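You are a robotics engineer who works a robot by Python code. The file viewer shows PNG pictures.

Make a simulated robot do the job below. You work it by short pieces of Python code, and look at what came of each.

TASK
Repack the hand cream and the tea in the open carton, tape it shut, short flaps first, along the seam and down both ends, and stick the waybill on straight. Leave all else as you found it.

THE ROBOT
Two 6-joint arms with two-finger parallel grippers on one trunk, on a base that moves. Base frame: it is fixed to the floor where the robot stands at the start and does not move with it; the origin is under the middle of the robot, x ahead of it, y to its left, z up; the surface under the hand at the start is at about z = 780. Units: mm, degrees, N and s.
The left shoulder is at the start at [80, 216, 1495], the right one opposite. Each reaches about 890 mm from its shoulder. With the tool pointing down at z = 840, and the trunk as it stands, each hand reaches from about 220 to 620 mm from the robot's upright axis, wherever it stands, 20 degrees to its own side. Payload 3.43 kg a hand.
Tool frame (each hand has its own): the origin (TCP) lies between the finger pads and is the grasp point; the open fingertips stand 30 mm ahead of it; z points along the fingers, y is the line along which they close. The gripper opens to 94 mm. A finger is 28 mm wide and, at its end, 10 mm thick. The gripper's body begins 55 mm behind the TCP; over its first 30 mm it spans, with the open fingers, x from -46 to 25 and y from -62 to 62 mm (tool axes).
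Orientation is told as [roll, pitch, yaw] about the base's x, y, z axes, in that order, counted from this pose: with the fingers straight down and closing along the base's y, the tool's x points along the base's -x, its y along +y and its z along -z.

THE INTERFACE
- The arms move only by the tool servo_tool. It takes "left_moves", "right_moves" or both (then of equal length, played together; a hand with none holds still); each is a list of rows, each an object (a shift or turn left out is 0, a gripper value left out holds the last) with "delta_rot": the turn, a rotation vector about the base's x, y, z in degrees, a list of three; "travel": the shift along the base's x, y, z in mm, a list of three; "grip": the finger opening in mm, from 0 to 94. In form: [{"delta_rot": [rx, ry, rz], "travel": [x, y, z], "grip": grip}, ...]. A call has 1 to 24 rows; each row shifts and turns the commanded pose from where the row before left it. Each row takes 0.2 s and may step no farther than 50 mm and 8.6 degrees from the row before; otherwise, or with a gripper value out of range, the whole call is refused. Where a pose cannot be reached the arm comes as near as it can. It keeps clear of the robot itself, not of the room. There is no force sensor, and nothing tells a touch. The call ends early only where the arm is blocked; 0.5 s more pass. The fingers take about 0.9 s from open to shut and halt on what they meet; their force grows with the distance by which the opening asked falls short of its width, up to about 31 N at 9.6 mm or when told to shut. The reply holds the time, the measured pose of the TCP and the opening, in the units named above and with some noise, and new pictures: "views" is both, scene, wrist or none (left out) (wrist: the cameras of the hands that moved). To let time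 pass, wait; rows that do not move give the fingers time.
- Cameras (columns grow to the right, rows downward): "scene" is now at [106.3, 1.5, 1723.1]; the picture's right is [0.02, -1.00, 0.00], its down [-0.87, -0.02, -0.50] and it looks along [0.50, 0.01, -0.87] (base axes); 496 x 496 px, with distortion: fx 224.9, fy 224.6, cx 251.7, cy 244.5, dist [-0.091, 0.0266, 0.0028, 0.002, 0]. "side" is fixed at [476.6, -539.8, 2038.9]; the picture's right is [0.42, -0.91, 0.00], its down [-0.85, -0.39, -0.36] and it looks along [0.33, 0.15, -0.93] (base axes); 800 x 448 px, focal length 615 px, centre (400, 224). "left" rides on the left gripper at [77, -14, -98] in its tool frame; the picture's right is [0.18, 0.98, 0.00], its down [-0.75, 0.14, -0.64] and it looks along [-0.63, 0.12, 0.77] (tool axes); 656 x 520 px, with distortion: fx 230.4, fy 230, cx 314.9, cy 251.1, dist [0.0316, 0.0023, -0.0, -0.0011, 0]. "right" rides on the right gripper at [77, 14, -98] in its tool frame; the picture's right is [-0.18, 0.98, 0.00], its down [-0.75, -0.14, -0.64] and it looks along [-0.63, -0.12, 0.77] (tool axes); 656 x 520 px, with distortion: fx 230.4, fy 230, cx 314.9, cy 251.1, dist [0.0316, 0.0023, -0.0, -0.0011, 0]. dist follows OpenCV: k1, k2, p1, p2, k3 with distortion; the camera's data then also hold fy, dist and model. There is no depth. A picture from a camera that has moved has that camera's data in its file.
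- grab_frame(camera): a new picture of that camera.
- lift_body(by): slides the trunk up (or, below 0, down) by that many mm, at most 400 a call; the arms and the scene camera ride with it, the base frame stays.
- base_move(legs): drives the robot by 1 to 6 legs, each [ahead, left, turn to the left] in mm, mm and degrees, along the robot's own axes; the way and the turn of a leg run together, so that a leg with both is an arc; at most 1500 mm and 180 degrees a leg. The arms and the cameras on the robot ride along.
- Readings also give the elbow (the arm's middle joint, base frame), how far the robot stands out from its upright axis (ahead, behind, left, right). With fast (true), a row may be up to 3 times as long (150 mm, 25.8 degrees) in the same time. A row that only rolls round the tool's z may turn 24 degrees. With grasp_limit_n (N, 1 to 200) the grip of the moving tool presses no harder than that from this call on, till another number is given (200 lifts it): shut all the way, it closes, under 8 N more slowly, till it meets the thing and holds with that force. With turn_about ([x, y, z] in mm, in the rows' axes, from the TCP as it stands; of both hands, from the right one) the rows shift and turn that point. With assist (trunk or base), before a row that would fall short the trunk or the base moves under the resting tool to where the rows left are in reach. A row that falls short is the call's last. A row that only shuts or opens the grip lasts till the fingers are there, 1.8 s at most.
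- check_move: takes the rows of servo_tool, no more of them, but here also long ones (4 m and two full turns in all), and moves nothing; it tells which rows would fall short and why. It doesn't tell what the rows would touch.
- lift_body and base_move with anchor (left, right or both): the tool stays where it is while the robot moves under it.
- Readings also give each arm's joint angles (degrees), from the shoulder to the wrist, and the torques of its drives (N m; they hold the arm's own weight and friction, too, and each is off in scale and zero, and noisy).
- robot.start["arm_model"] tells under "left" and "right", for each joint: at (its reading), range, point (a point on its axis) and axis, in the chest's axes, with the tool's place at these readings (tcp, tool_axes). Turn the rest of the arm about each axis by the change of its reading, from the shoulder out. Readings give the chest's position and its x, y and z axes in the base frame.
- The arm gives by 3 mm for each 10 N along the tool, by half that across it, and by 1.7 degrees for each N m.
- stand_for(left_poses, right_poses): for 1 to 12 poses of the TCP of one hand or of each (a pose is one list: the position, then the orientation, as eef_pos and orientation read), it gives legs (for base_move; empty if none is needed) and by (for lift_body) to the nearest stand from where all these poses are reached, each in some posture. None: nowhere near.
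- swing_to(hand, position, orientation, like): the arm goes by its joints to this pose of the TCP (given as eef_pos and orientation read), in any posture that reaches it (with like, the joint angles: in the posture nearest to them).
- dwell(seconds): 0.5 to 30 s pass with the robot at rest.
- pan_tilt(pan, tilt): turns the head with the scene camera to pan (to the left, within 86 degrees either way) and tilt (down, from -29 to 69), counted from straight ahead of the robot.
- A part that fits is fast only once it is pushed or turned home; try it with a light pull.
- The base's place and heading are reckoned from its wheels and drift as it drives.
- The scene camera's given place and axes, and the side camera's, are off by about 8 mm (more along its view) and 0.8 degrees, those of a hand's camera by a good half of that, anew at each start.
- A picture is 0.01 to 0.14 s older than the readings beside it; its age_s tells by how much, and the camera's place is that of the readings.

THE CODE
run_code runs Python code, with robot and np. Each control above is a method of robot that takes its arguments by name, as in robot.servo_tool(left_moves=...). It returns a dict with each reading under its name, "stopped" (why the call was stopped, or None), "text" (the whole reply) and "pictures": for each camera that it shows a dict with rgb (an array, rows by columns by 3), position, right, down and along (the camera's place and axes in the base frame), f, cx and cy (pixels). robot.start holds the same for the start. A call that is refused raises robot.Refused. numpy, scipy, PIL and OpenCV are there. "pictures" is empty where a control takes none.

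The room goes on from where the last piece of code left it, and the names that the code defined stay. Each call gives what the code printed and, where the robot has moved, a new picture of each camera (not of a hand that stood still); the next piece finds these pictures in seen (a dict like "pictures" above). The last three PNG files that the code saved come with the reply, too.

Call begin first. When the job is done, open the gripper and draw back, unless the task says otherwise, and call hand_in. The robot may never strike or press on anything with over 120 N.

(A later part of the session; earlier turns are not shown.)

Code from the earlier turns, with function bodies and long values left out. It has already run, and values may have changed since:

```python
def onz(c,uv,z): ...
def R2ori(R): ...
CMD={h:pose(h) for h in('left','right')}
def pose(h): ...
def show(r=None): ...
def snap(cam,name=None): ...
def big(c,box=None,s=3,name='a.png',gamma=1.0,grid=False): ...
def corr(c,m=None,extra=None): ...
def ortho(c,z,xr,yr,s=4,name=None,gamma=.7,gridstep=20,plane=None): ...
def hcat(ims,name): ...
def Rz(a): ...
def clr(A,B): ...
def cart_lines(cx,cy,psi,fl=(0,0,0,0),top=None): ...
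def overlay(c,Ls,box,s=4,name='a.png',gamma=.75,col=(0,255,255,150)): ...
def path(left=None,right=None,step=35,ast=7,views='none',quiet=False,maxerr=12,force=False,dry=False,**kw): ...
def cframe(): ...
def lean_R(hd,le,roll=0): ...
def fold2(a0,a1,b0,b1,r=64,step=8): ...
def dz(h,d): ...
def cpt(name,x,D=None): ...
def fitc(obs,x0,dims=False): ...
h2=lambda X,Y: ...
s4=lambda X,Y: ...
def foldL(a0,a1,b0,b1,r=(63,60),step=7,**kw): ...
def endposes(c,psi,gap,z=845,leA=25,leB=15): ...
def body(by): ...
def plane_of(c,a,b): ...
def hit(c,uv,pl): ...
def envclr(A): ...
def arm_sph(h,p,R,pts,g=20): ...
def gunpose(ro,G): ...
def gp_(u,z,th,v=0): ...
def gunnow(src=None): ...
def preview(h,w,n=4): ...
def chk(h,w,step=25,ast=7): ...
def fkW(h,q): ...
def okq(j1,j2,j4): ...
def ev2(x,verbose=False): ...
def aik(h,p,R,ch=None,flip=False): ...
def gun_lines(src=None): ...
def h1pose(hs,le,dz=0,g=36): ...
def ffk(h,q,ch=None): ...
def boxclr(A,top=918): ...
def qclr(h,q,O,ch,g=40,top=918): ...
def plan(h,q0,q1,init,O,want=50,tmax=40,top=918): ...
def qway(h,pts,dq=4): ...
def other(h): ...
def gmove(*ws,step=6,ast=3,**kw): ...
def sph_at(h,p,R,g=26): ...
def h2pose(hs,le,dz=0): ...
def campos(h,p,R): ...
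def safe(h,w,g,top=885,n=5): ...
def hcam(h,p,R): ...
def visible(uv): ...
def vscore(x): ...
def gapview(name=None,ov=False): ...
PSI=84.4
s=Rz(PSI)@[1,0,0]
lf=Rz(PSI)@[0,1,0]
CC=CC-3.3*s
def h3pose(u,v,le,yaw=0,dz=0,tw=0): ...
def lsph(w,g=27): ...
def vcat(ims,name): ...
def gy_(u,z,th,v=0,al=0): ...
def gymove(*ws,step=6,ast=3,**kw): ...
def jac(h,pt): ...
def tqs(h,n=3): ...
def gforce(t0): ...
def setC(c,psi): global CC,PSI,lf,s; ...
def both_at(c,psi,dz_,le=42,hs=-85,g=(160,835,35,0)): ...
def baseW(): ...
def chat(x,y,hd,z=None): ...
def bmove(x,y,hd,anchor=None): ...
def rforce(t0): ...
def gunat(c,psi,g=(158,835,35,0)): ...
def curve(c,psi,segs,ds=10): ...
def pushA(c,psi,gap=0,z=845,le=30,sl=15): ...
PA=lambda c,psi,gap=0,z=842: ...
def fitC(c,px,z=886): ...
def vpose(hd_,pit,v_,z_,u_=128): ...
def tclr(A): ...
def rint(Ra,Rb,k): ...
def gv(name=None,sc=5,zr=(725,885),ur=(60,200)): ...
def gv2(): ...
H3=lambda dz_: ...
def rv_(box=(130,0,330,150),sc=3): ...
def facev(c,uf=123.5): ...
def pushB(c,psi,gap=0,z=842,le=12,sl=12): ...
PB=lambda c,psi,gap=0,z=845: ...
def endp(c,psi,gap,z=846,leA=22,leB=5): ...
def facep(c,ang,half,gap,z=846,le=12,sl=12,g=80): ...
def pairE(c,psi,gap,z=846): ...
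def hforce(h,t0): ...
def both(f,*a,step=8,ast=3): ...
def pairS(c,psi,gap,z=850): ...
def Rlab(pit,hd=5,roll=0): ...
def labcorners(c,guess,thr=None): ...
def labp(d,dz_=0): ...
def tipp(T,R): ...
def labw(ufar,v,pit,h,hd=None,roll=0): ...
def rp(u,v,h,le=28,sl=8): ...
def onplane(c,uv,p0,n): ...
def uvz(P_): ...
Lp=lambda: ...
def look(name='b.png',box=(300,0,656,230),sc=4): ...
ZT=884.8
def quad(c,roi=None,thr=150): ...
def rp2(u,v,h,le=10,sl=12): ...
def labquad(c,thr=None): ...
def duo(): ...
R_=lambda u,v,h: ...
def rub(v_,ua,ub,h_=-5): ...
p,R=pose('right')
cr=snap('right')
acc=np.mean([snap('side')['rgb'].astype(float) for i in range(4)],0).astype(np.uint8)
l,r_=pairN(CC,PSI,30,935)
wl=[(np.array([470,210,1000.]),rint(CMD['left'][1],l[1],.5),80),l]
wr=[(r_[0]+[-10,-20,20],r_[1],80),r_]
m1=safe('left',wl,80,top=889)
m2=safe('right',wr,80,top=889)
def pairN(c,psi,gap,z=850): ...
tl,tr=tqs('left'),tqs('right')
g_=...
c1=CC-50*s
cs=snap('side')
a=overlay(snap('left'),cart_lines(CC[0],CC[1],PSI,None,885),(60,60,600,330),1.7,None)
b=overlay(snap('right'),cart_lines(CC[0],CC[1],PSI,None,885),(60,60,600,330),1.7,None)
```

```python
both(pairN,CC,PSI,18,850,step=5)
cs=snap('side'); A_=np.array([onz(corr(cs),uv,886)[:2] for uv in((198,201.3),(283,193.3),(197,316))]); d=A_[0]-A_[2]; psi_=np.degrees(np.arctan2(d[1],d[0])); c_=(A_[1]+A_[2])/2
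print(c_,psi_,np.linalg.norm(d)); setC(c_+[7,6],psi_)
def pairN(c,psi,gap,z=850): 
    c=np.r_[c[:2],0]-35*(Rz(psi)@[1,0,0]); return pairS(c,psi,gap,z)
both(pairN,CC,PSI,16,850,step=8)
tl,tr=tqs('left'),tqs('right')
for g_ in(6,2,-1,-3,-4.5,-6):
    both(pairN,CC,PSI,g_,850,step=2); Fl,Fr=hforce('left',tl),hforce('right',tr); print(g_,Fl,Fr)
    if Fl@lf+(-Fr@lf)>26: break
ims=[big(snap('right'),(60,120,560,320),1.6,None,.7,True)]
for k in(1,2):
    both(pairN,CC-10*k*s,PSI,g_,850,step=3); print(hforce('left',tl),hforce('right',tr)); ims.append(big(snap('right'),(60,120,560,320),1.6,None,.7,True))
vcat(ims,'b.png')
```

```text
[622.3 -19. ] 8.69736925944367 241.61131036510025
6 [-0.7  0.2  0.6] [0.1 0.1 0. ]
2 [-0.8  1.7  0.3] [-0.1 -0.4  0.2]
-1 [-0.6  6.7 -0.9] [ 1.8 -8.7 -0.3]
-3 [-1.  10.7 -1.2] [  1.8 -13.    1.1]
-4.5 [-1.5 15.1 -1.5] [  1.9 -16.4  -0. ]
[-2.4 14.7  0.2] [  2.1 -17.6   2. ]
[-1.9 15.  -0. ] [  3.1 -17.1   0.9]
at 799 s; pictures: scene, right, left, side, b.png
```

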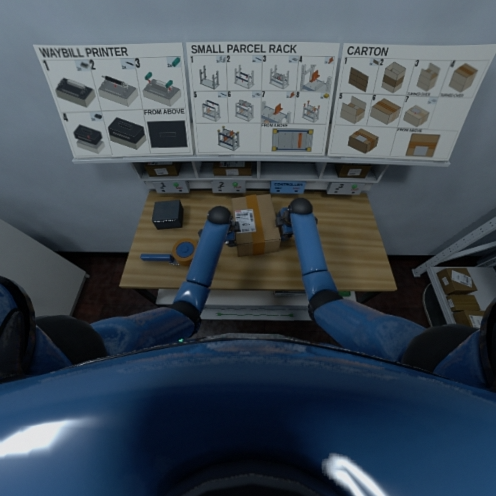

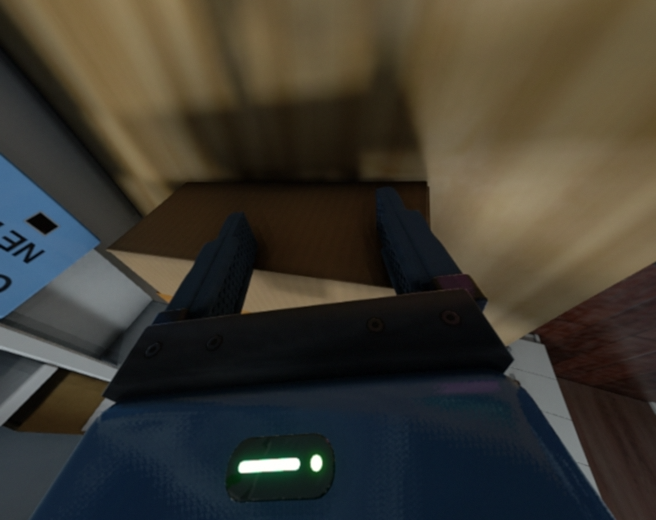

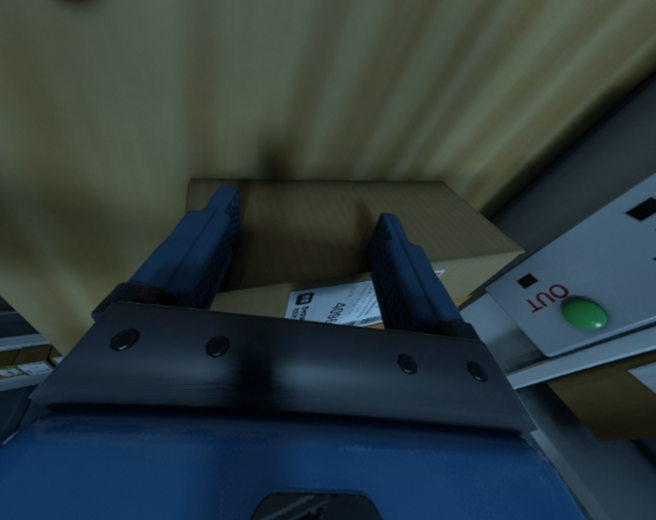

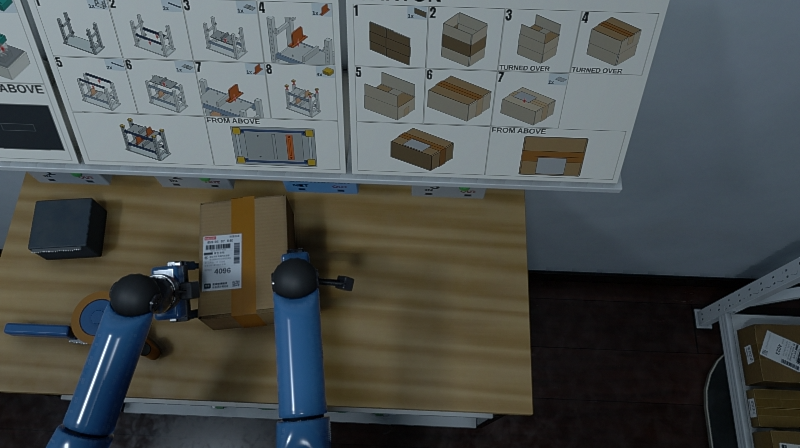

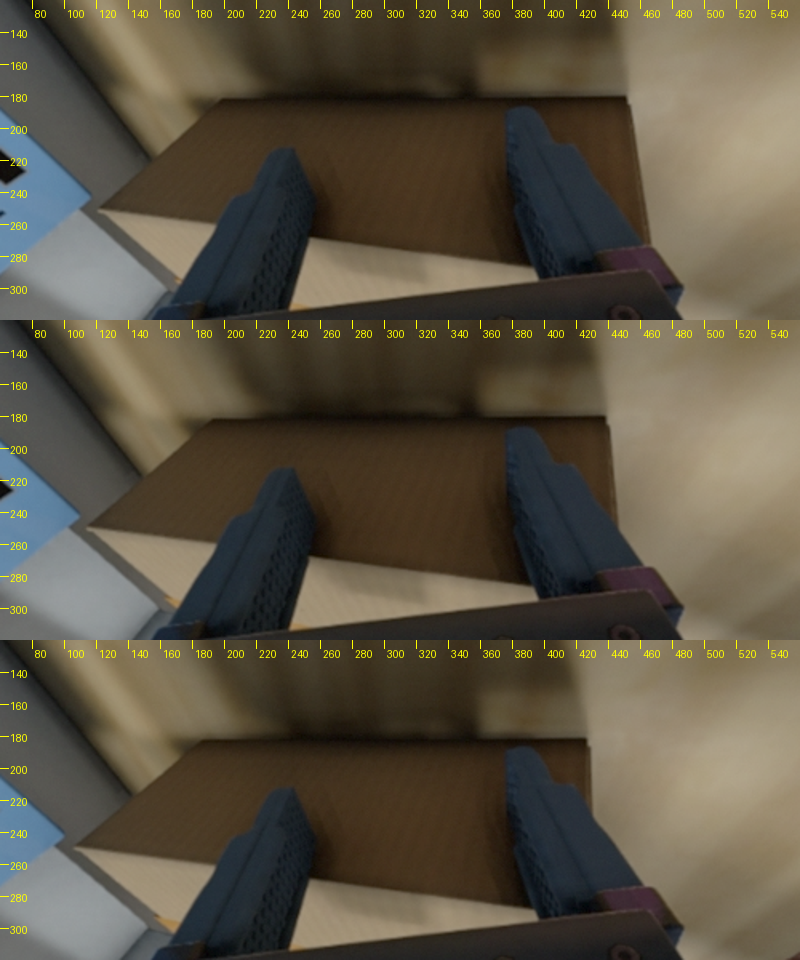

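```python
cs=snap('side'); big(cs,(180,180,320,340),6,'a.png',.8,True)
def lat(c,psi,segs):
    c=np.array(c[:2],float); out=[]
    for L_,dpsi in segs:
        n=max(1,int(np.ceil(max(abs(L_)/6,abs(dpsi)/2.5))))
        for i in range(n):
            a=np.radians(psi+dpsi/n/2); c=c+L_/n*np.array([-np.sin(a),np.cos(a)]); psi+=dpsi/n; out.append((c.copy(),psi))
    return out
c_=CC-4*s; cv=lat(c_,PSI,[(0,-8-PSI),(-45,0),(-30,-17),(-35,0),(0,50),(95,0),(0,-25)])
def pairN(c,psi,gap,z=850): 
    c=np.r_[c[:2],0]-45*(Rz(psi)@[1,0,0]); return pairS(c,psi,gap,z)
for c1,p1 in cv[::5]+cv[-1:]:
    l,r_=pairN(c1,p1,0); ql,ml,pl_=aik('left',*l); qr,mr,pr_=aik('right',*r_); Al=arm_sph('left',*l,pl_,80); Ar=arm_sph('right',*r_,pr_,80)
    print((c1-[7,6]).round(),round(p1),'far x',round(c1[0]-7+121*np.cos(np.radians(p1))+87*abs(np.sin(np.radians(p1)))),round(ml),round(mr),round(clr(Al[3:],Ar[3:])),round(envclr(Al[6:])),round(envclr(Ar[6:])))
```

```text
[618. -20.] 6 far x 748 34 34 130 116 91
[618. -20.] -6 far x 747 34 34 130 92 115
[615. -42.] -8 far x 747 35 33 130 90 122
[611. -68.] -10 far x 746 36 33 130 87 131
[605. -89.] -23 far x 750 36 31 130 63 157
[ 594. -114.] -25 far x 740 37 31 130 66 171
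[ 589. -125.] -17 far x 730 36 31 130 90 165
[ 589. -125.] -5 far x 717 33 31 130 121 143
[ 589. -125.] 8 far x 720 29 30 130 148 115
[ 589. -125.] 20 far x 732 24 29 130 169 84
[ 581. -108.] 25 far x 728 23 29 130 183 77
[569. -82.] 25 far x 715 25 28 130 195 89
[556. -55.] 25 far x 703 28 28 130 206 100
[549. -38.] 20 far x 692 29 29 130 206 121
[549. -38.] 8 far x 680 31 30 130 187 153
[549. -38.] 0 far x 670 31 30 130 171 171
at 799 s; pictures: a.png
```

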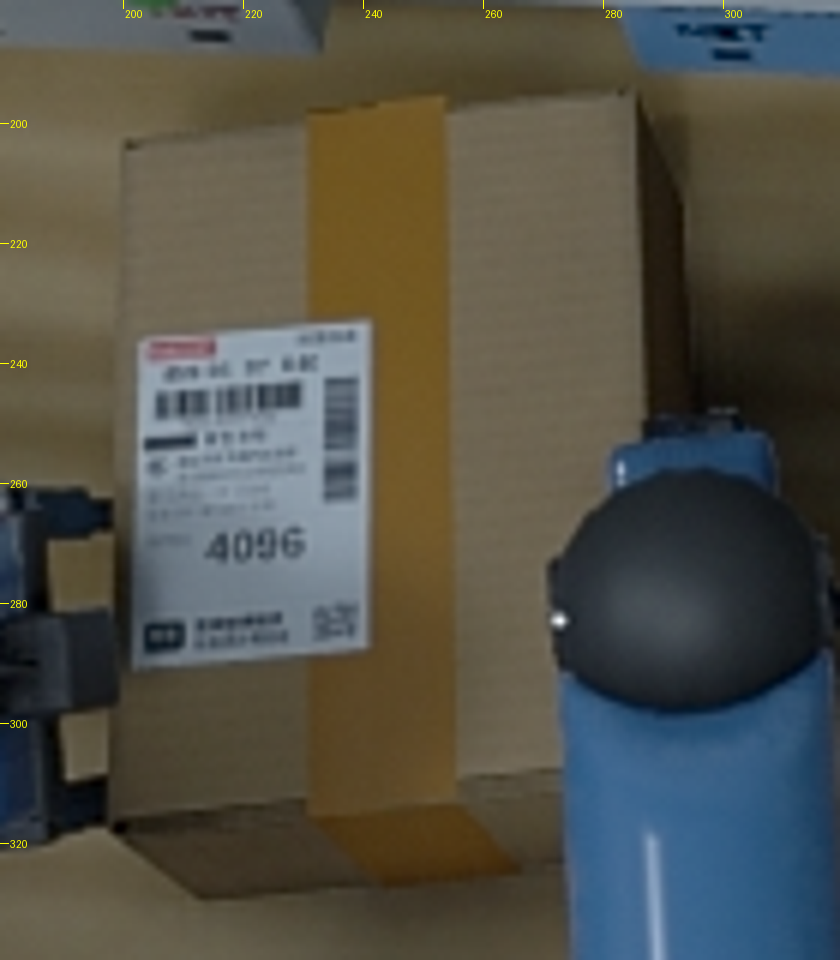

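```python
def pairU(c,psi,gap,u0,z=850): return pairS(np.r_[c[:2],0]+u0*(Rz(psi)@[1,0,0]),psi,gap,z)
both(pairU,CC,PSI,8,-55,step=4)
setC(c_+[0,-2,0],8.3)
both(pairU,CC,PSI,8,-15,step=8); tl,tr=tqs('left'),tqs('right')
both(pairU,CC,PSI,-1.5,-15,step=2.5); print(hforce('left',tl),hforce('right',tr))
def run(seq):
    for i in range(0,len(seq),6):
        PP=[pairU(c1,p1,-1.5,-15) for c1,p1 in seq[i:i+6]]
        path(left=[a for a,b in PP],right=[b for a,b in PP],step=8,ast=2.6,quiet=True,maxerr=8)
    setC(*seq[-1]); cs=snap('side'); overlay(cs,cart_lines(CC[0]-7,CC[1]-6,PSI,None,885),(140,160,440,370),3.5); print(CC,PSI)
run(lat(CC,PSI,[(0,-8-PSI),(-45,0),(-30,-17),(-33,0)]))
```

```text
[-1.   8.4 -0.9] [ 1.8 -9.2  0.4]
[ 596.7 -118.8    0. ] -24.999999999999996
at 811 s; pictures: scene, right, left, side, a.png
```

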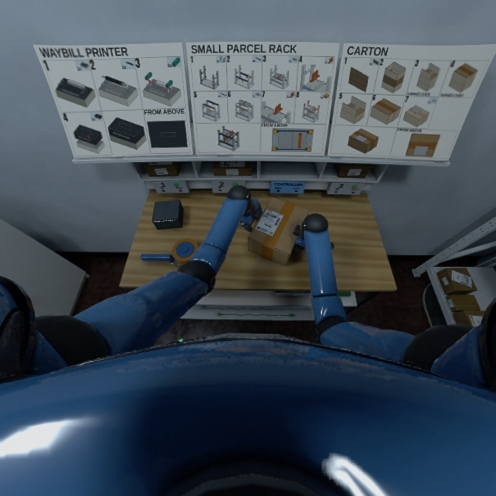

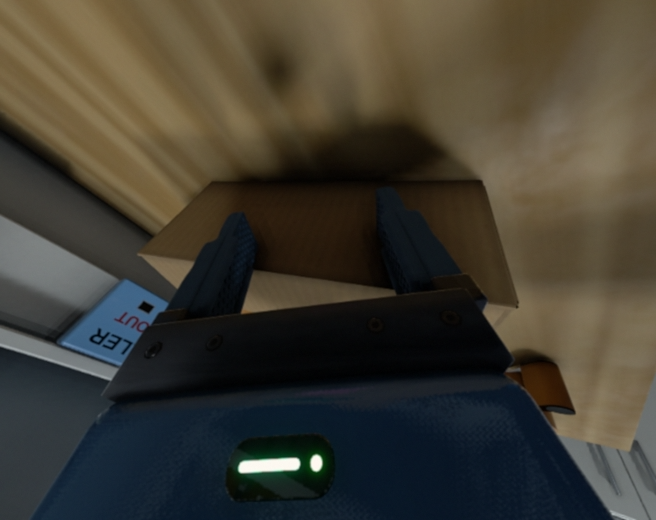

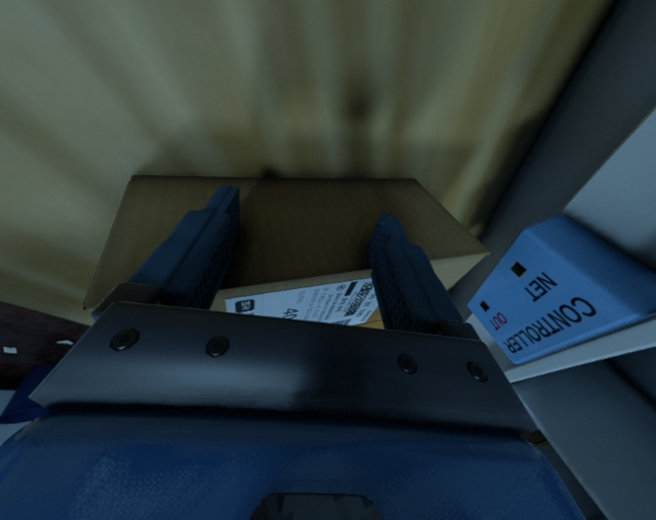

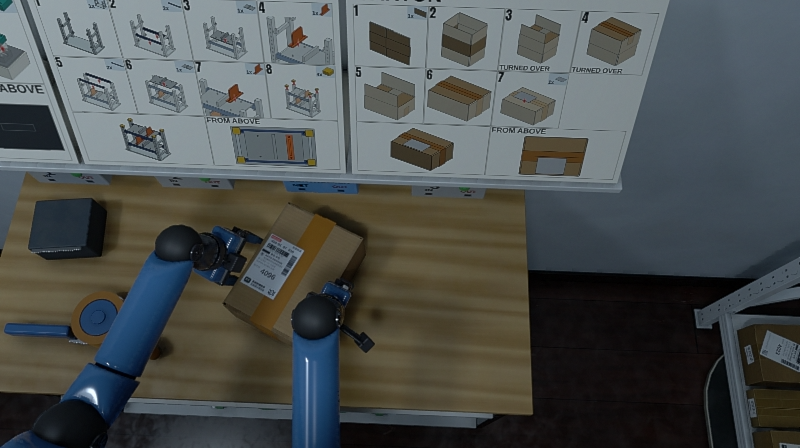

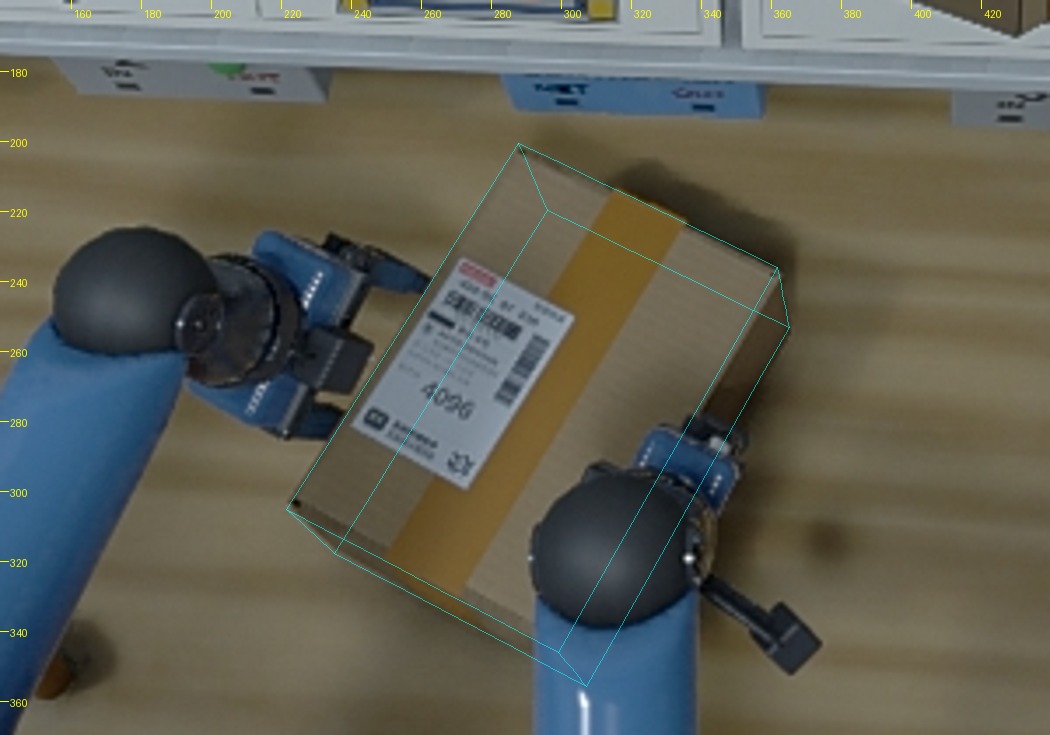

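```python
run(lat(CC,PSI,[(0,50),(97,0),(0,-25)]))
both(pairU,CC,PSI,15,-15,step=5); both(pairU,CC,PSI,40,-15,935,step=18)
cs=snap('side'); overlay(cs,cart_lines(549,-36,0,None,885),(100,190,400,400),3.5); show()
```

```text
[555.7 -30.9   0. ] 3.552713678800501e-15
left [530.9 112.1 965.3] [ 18.6  -7.7 -92.6] open 80.3 q [ -8.3  13.4   0.  104.3   5.4 -98.2 -81.2] dev [-0.6 -1.1  2. ]
right [ 533.6 -177.   964.7] [-19.   -7.6  92.6] open 80.1 q [ -3.5  13.1   0.  104.4   6.9 -98.2 -85.7] dev [ 2.1 -2.1  1.4]
chest [ -28.9  -13.2 1387.4] t 826.4 stopped None
at 826 s; pictures: scene, right, left, side, a.png
```

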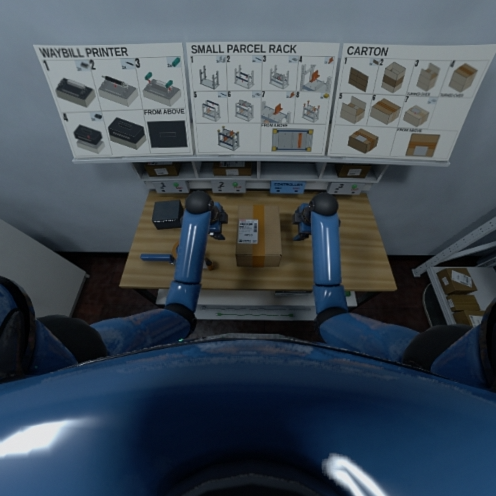

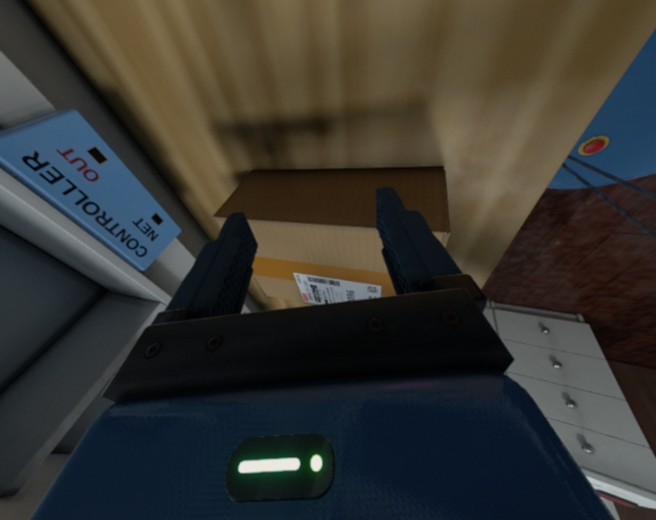

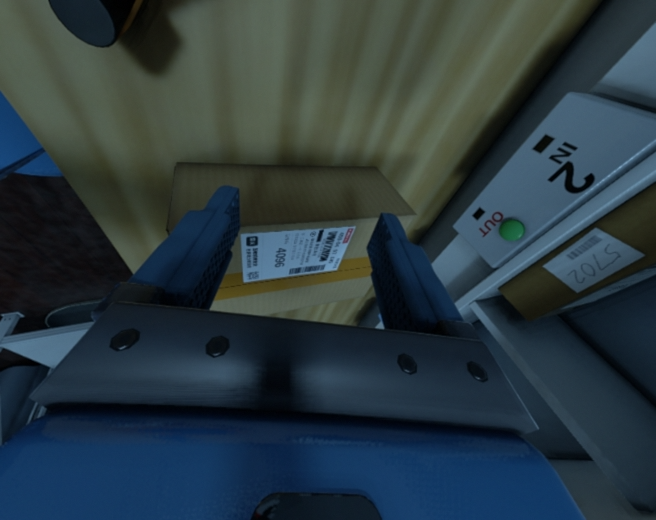

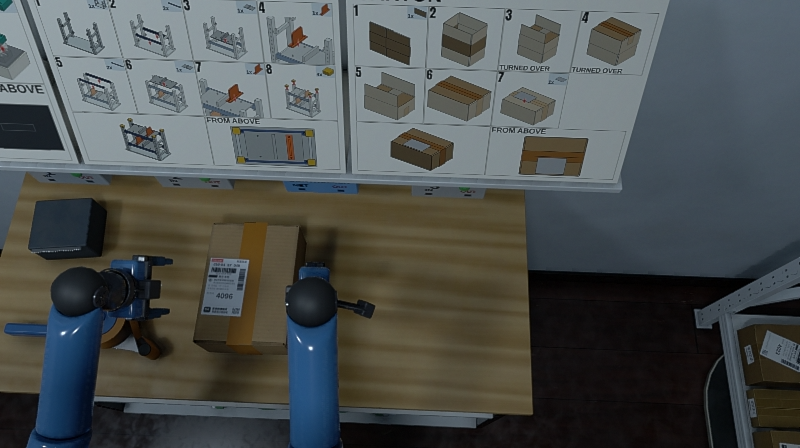

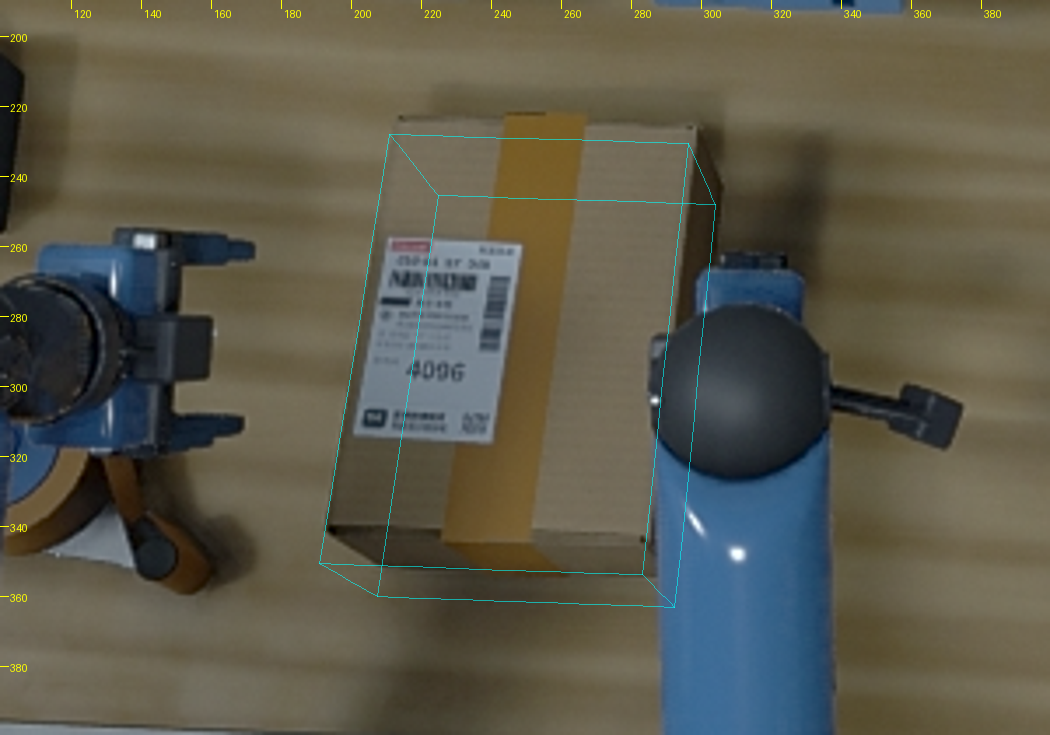

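```python
setC((569,-31),0)
wl=[(np.array([470,220,1000.]),rint(CMD['left'][1],Rlab(45,5),.4)),(np.array([400,260,1010.]),Rlab(45,5))]
m1=safe('left',wl,80,top=889)
if m1.min()>10: path(left=wl,step=22,ast=7)
Rf=lean_R(np.array([1.,0,0]),40)
wr=[(np.array([480,-170,1000.]),rint(CMD['right'][1],Rf,.5),0),(np.array([440,-45,985.]),Rf)]
m2=safe('right',wr,80,top=889)
if m2.min()>10:
    path(right=wr,step=22,ast=7); cr=snap('right'); big(cr,(100,0,560,330),3,'r.png',.8)
acc=np.mean([snap('side')['rgb'].astype(float) for i in range(4)],0).astype(np.uint8)
cs=snap('side'); cs['rgb']=acc; ortho(cs,887,(410,710),(-140,90),3.5,'o.png')
```

```text
clear: arm,env,carton,table,joint*5,sing [232.3 110.8  77.4 143.   42.3 192.7]
clear: arm,env,carton,table,joint*5,sing [192.2 109.9  55.3 144.1  85.  221.5]
at 833 s; pictures: scene, right, left, side, r.png, o.png
```

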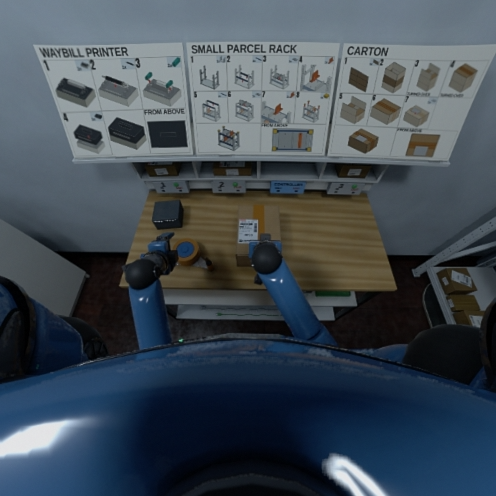

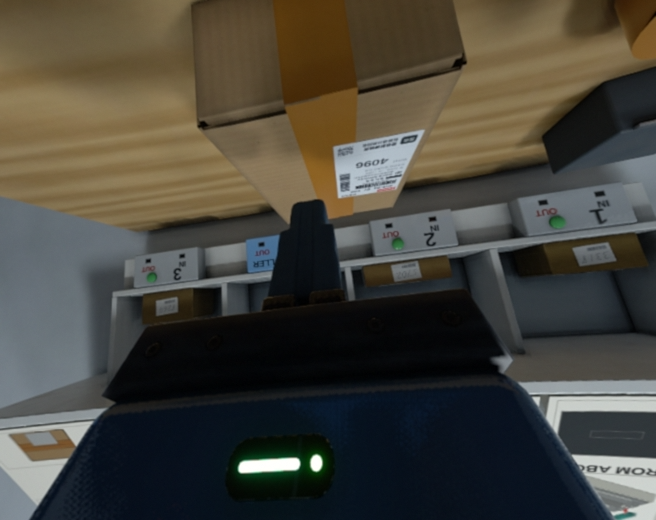

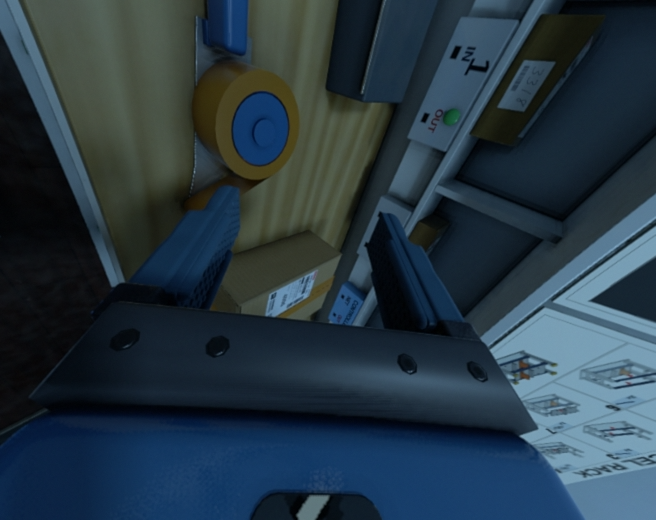

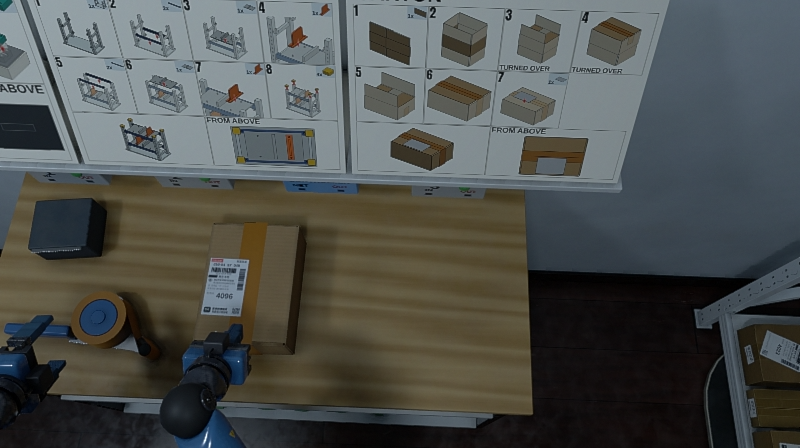

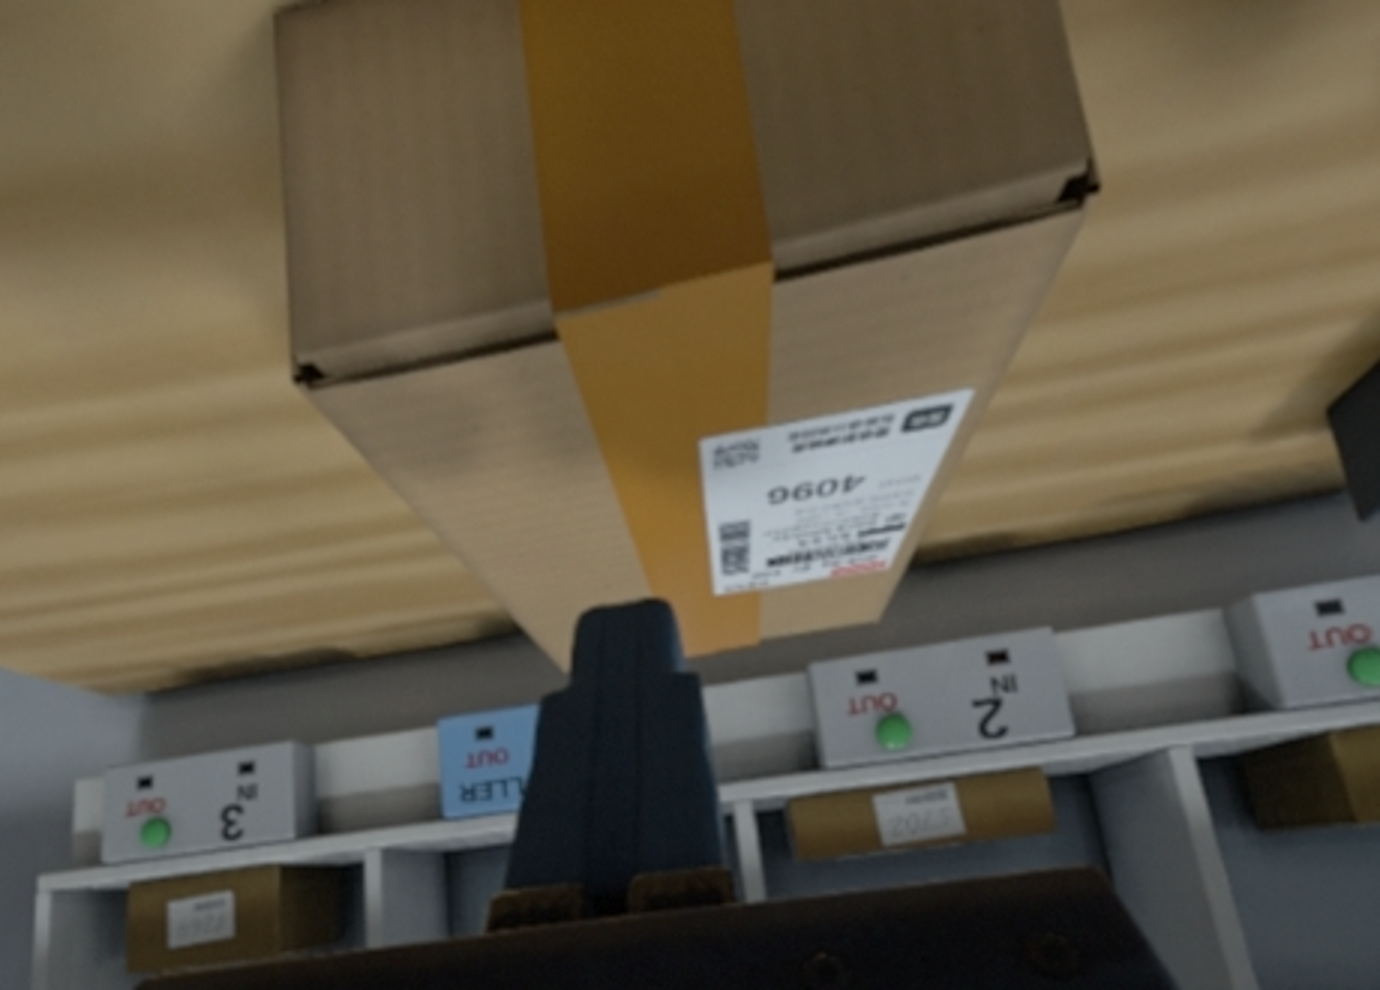

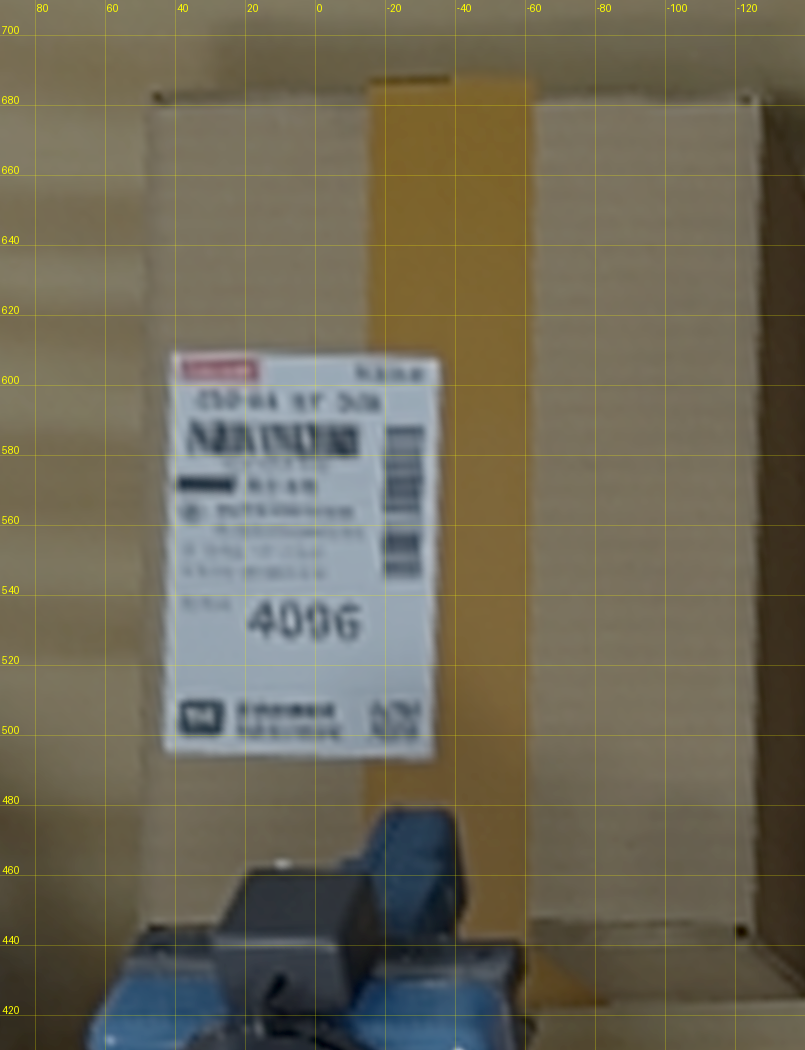

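```python
wr=[h2pose(-105,48,45),h2pose(-100,50,22)]; m2=safe('right',wr,0,top=889)
path(right=wr,step=12,ast=4)
acc=np.mean([snap('right')['rgb'].astype(float) for i in range(4)],0).astype(np.uint8); big(acc,(100,40,520,260),3.5,'r.png',.7,True)
```

```text
clear: arm,env,carton,table,joint*5,sing [182.  221.8  23.7 130.2  76.3 168.1]
at 834 s; pictures: scene, right, side, r.png
```

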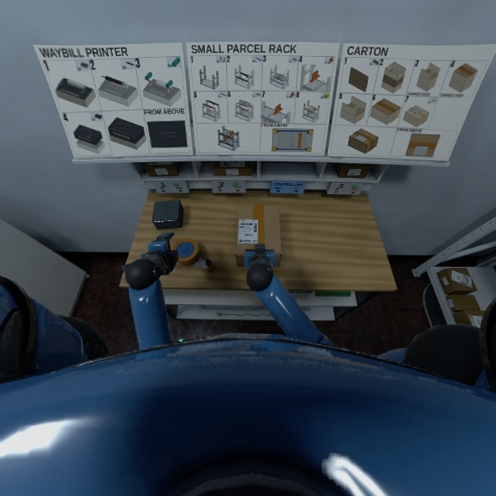

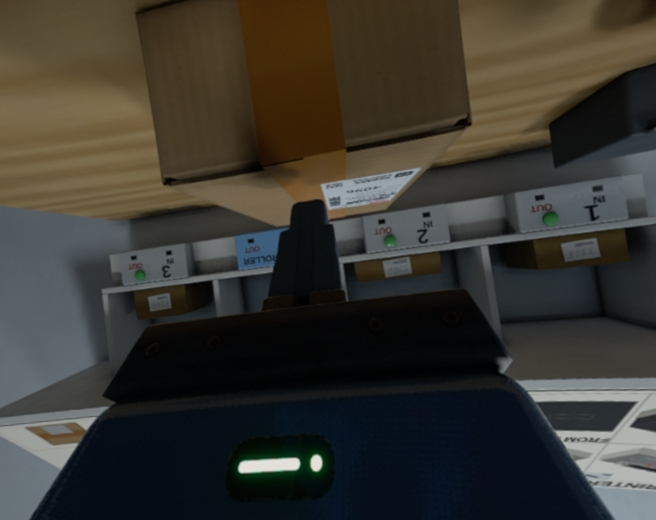

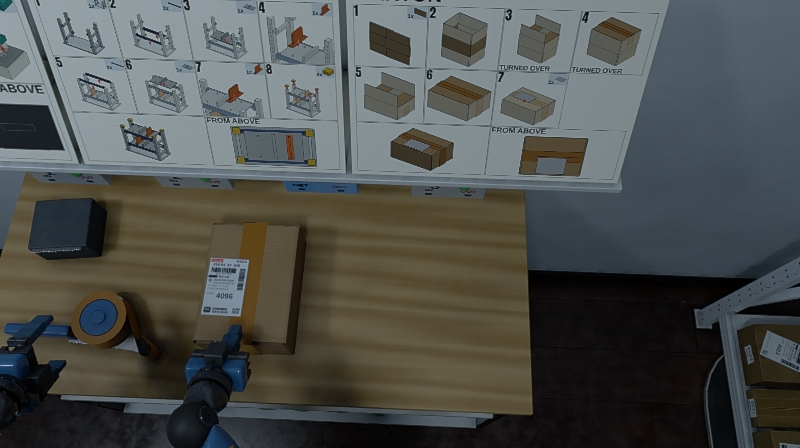

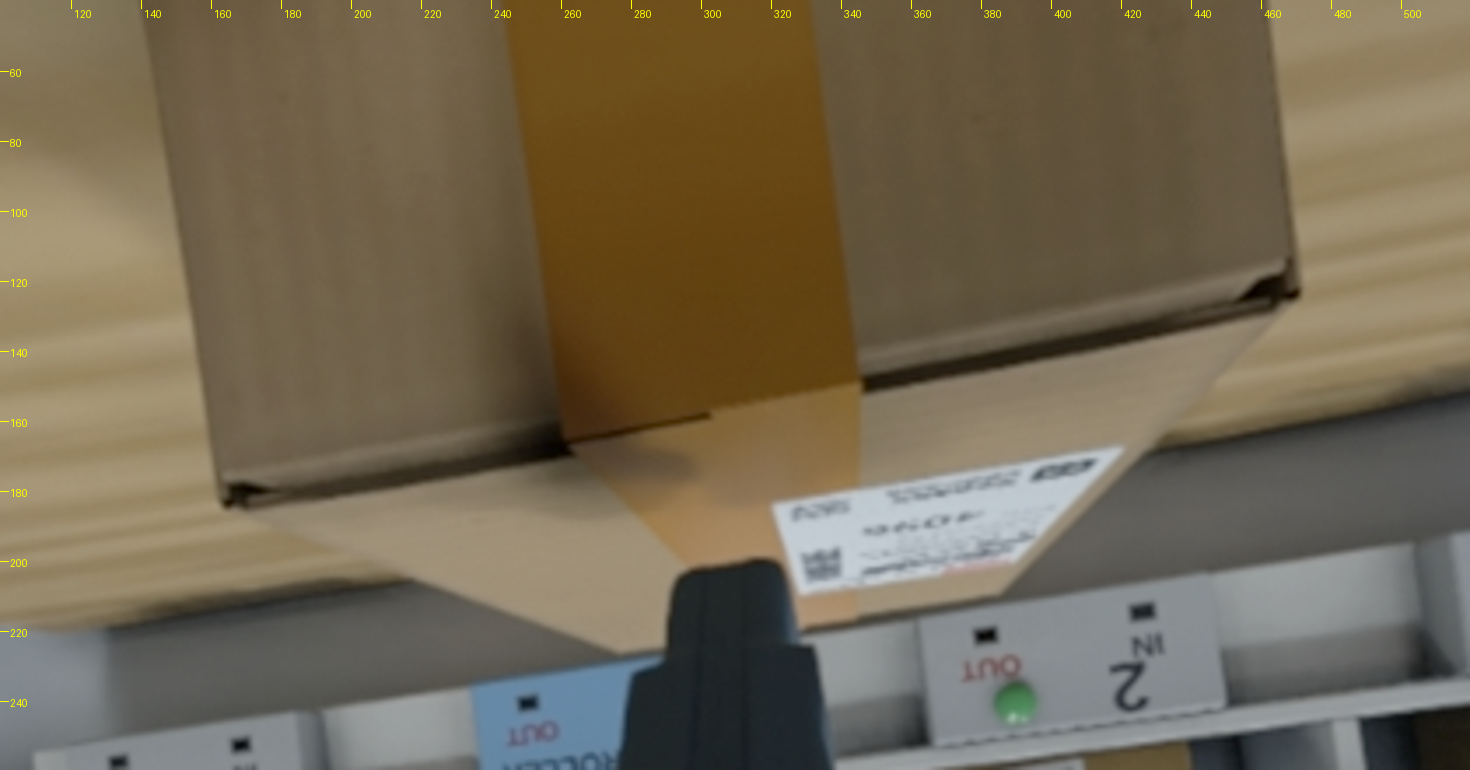

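```python
show()
print(CC, PSI, ZT)
```

```text
left [ 401.   260.4 1009.2] [ 45.    0.1 -85.3] open 80.3 q [ 12.8 -19.7   0.  138.6   5.8 -74.2 -97.3] dev [ 1.   0.4 -0.8]
right [444.8 -33.4 935.5] [ -0.5 -49.8   0.1] open 0.3 q [-39.9  -6.9   0.  111.8 -32.6 -66.8  42.6] dev [-1.2 -2.4 -1.5]
chest [ -29.   -13.1 1387.4] t 834.0 stopped None
[569. -31.   0.] 0 884.8
at 834 s; pictures: none, as the robot has not moved
```

```python
from PIL import Image
for c in ('side','scene','right'):
    r=robot.grab_frame(camera=c); im=r['pictures'][c]['rgb']; Image.fromarray(im).resize((im.shape[1]*2,im.shape[0]*2),Image.LANCZOS).save(f'fin_{c}.png')
```

```text
at 834 s; pictures: fin_side.png, fin_scene.png, fin_right.png
```

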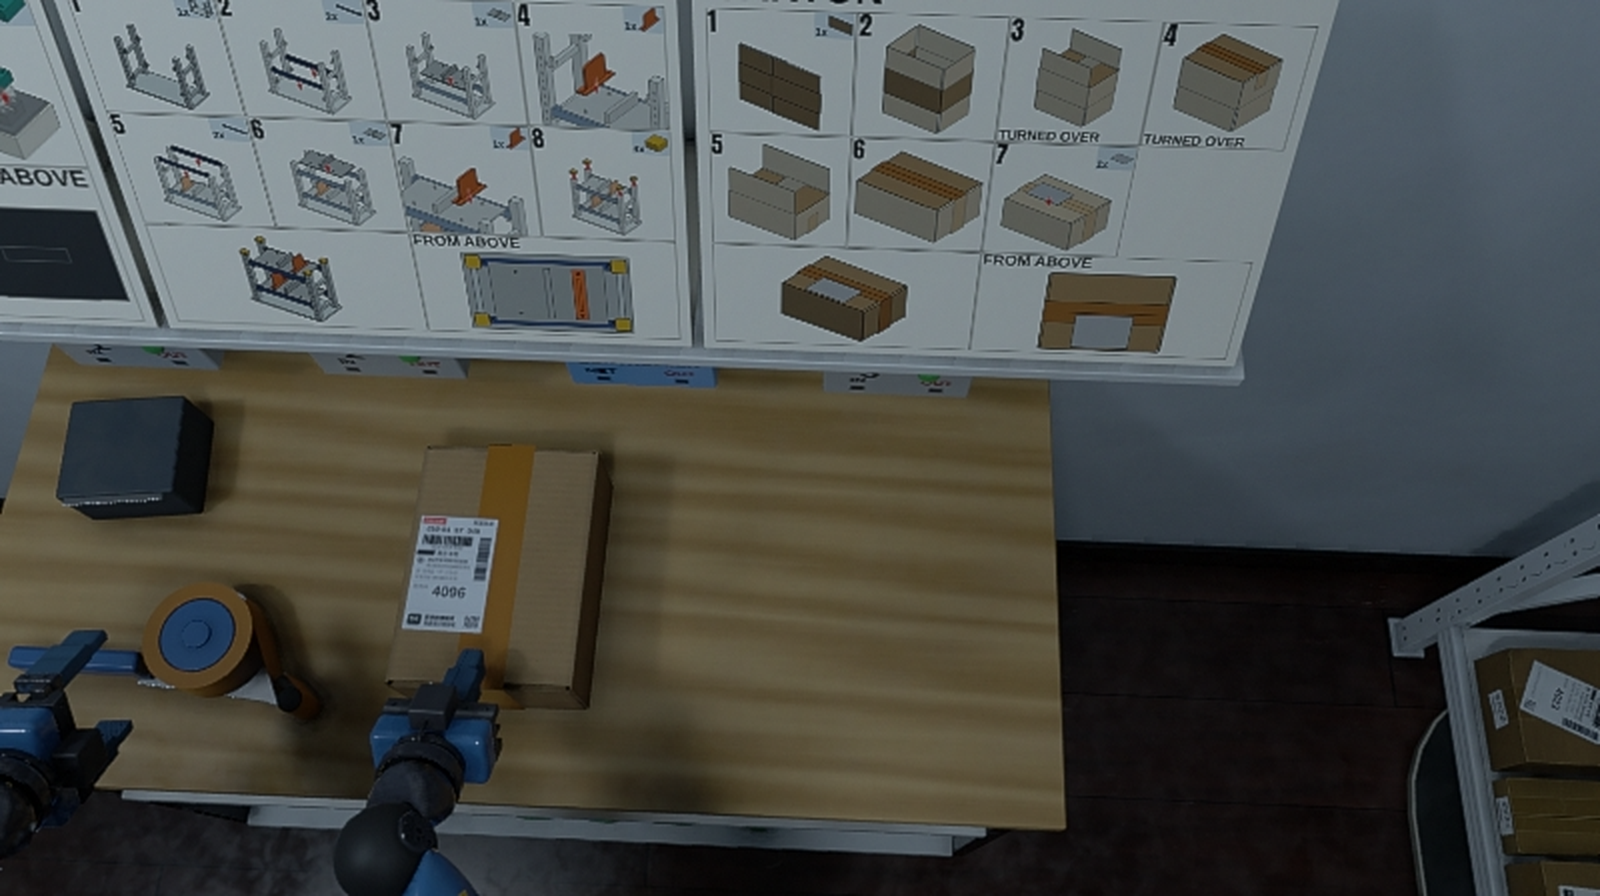

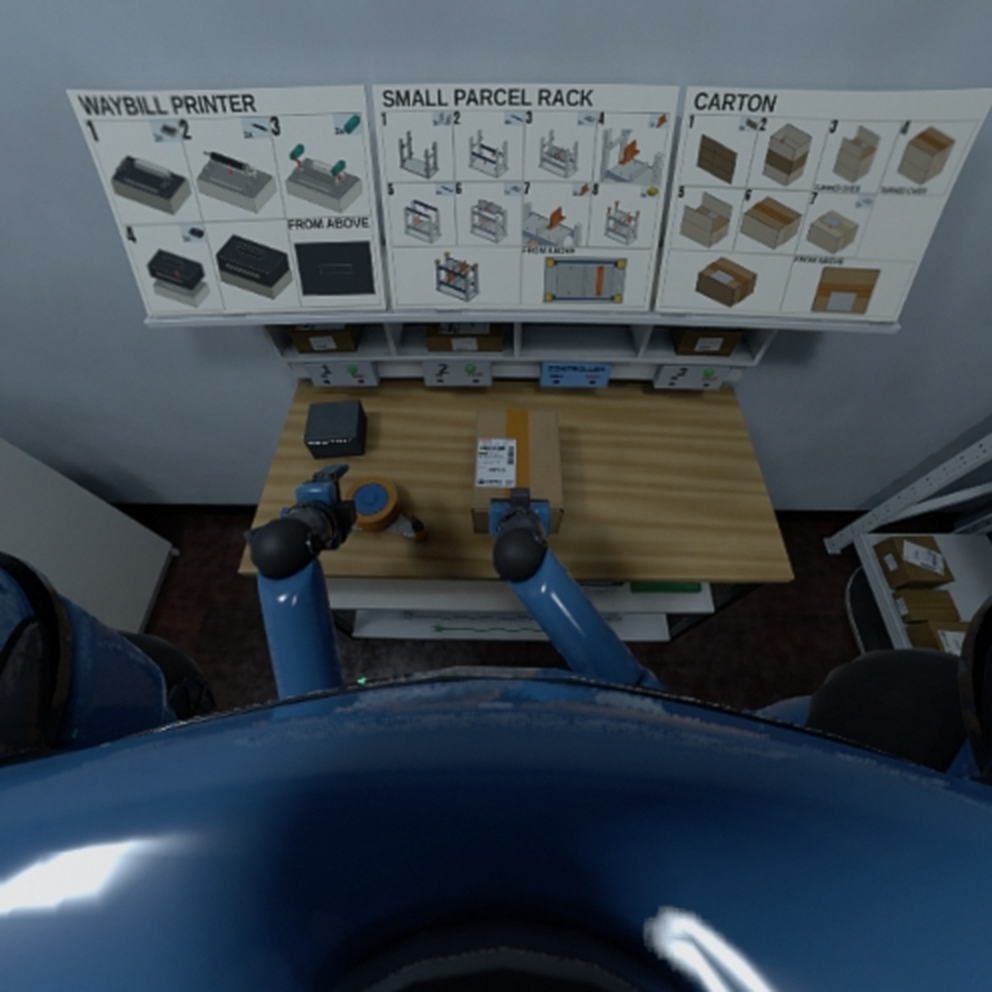

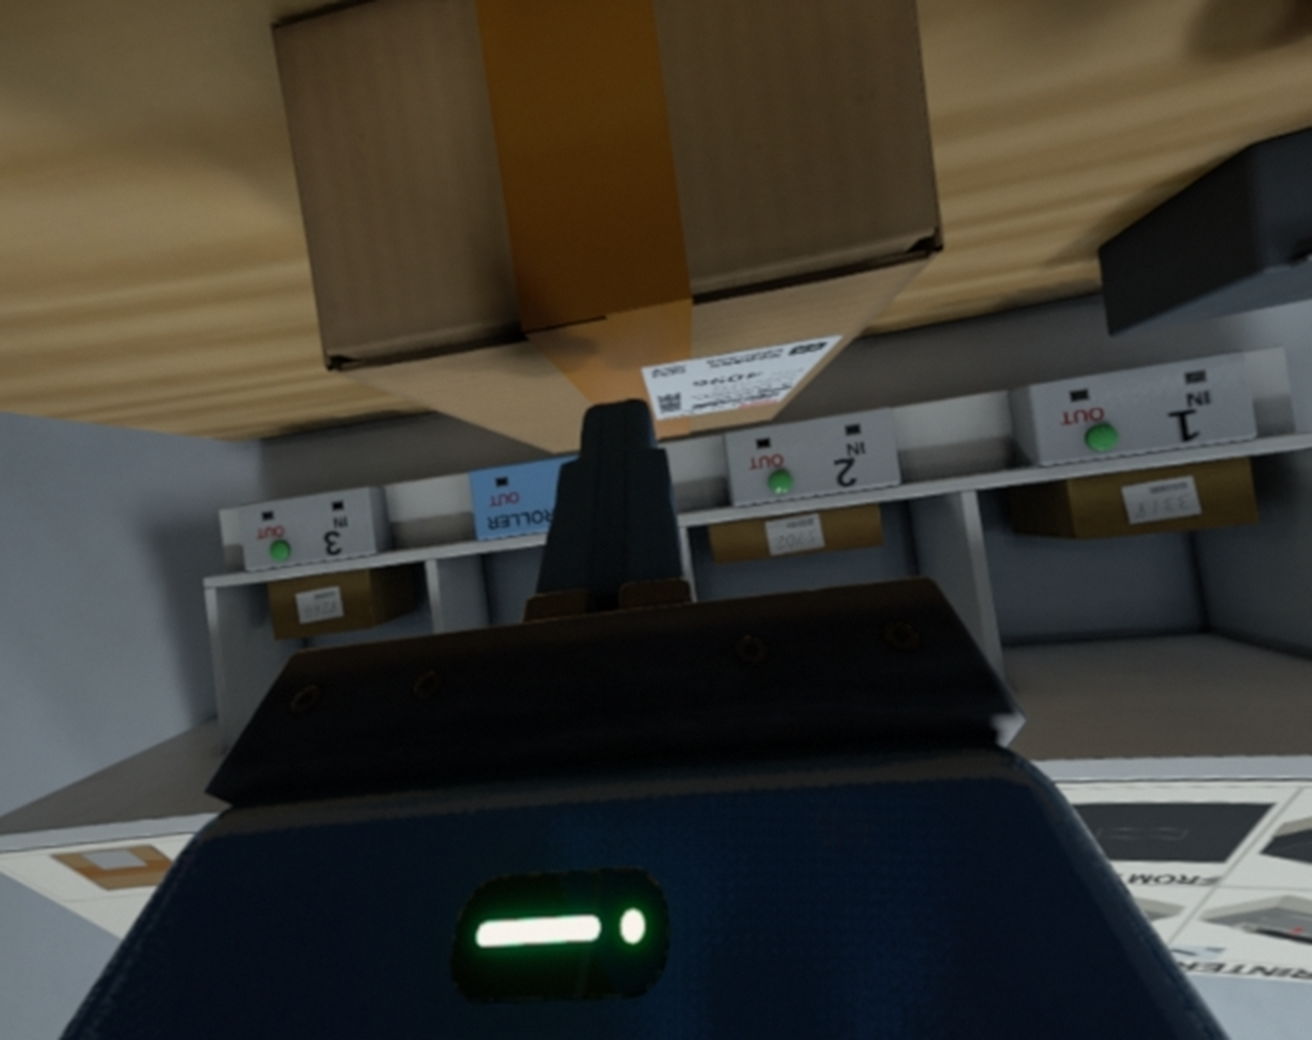

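```python
p0,R0=pose('right')
w=[(p0+[0,0,25],R0),R_(-100,-12,40),R_(-100,-12,8)]
safe('right',w,0,top=889)
print([ (x[0].round(1),np.round(R2ori(x[1]),1)) for x in w])
path(right=w,dry=True)
```

```text
clear: arm,env,carton,table,joint*5,sing [120.2 190.6 151.8 208.9  76.1  47.2]
[(array([444.8, -33.4, 960.5]), array([-178.1,  -80.4,  178.3])), (array([467.2, -43.3, 956.2]), array([-29.2, -46.3, 112.3])), (array([467.2, -43.3, 924.2]), array([-29.2, -46.3, 112.3]))]
arm-arm clearance 207 rows 16
at 834 s; pictures: none, as the robot has not moved
```

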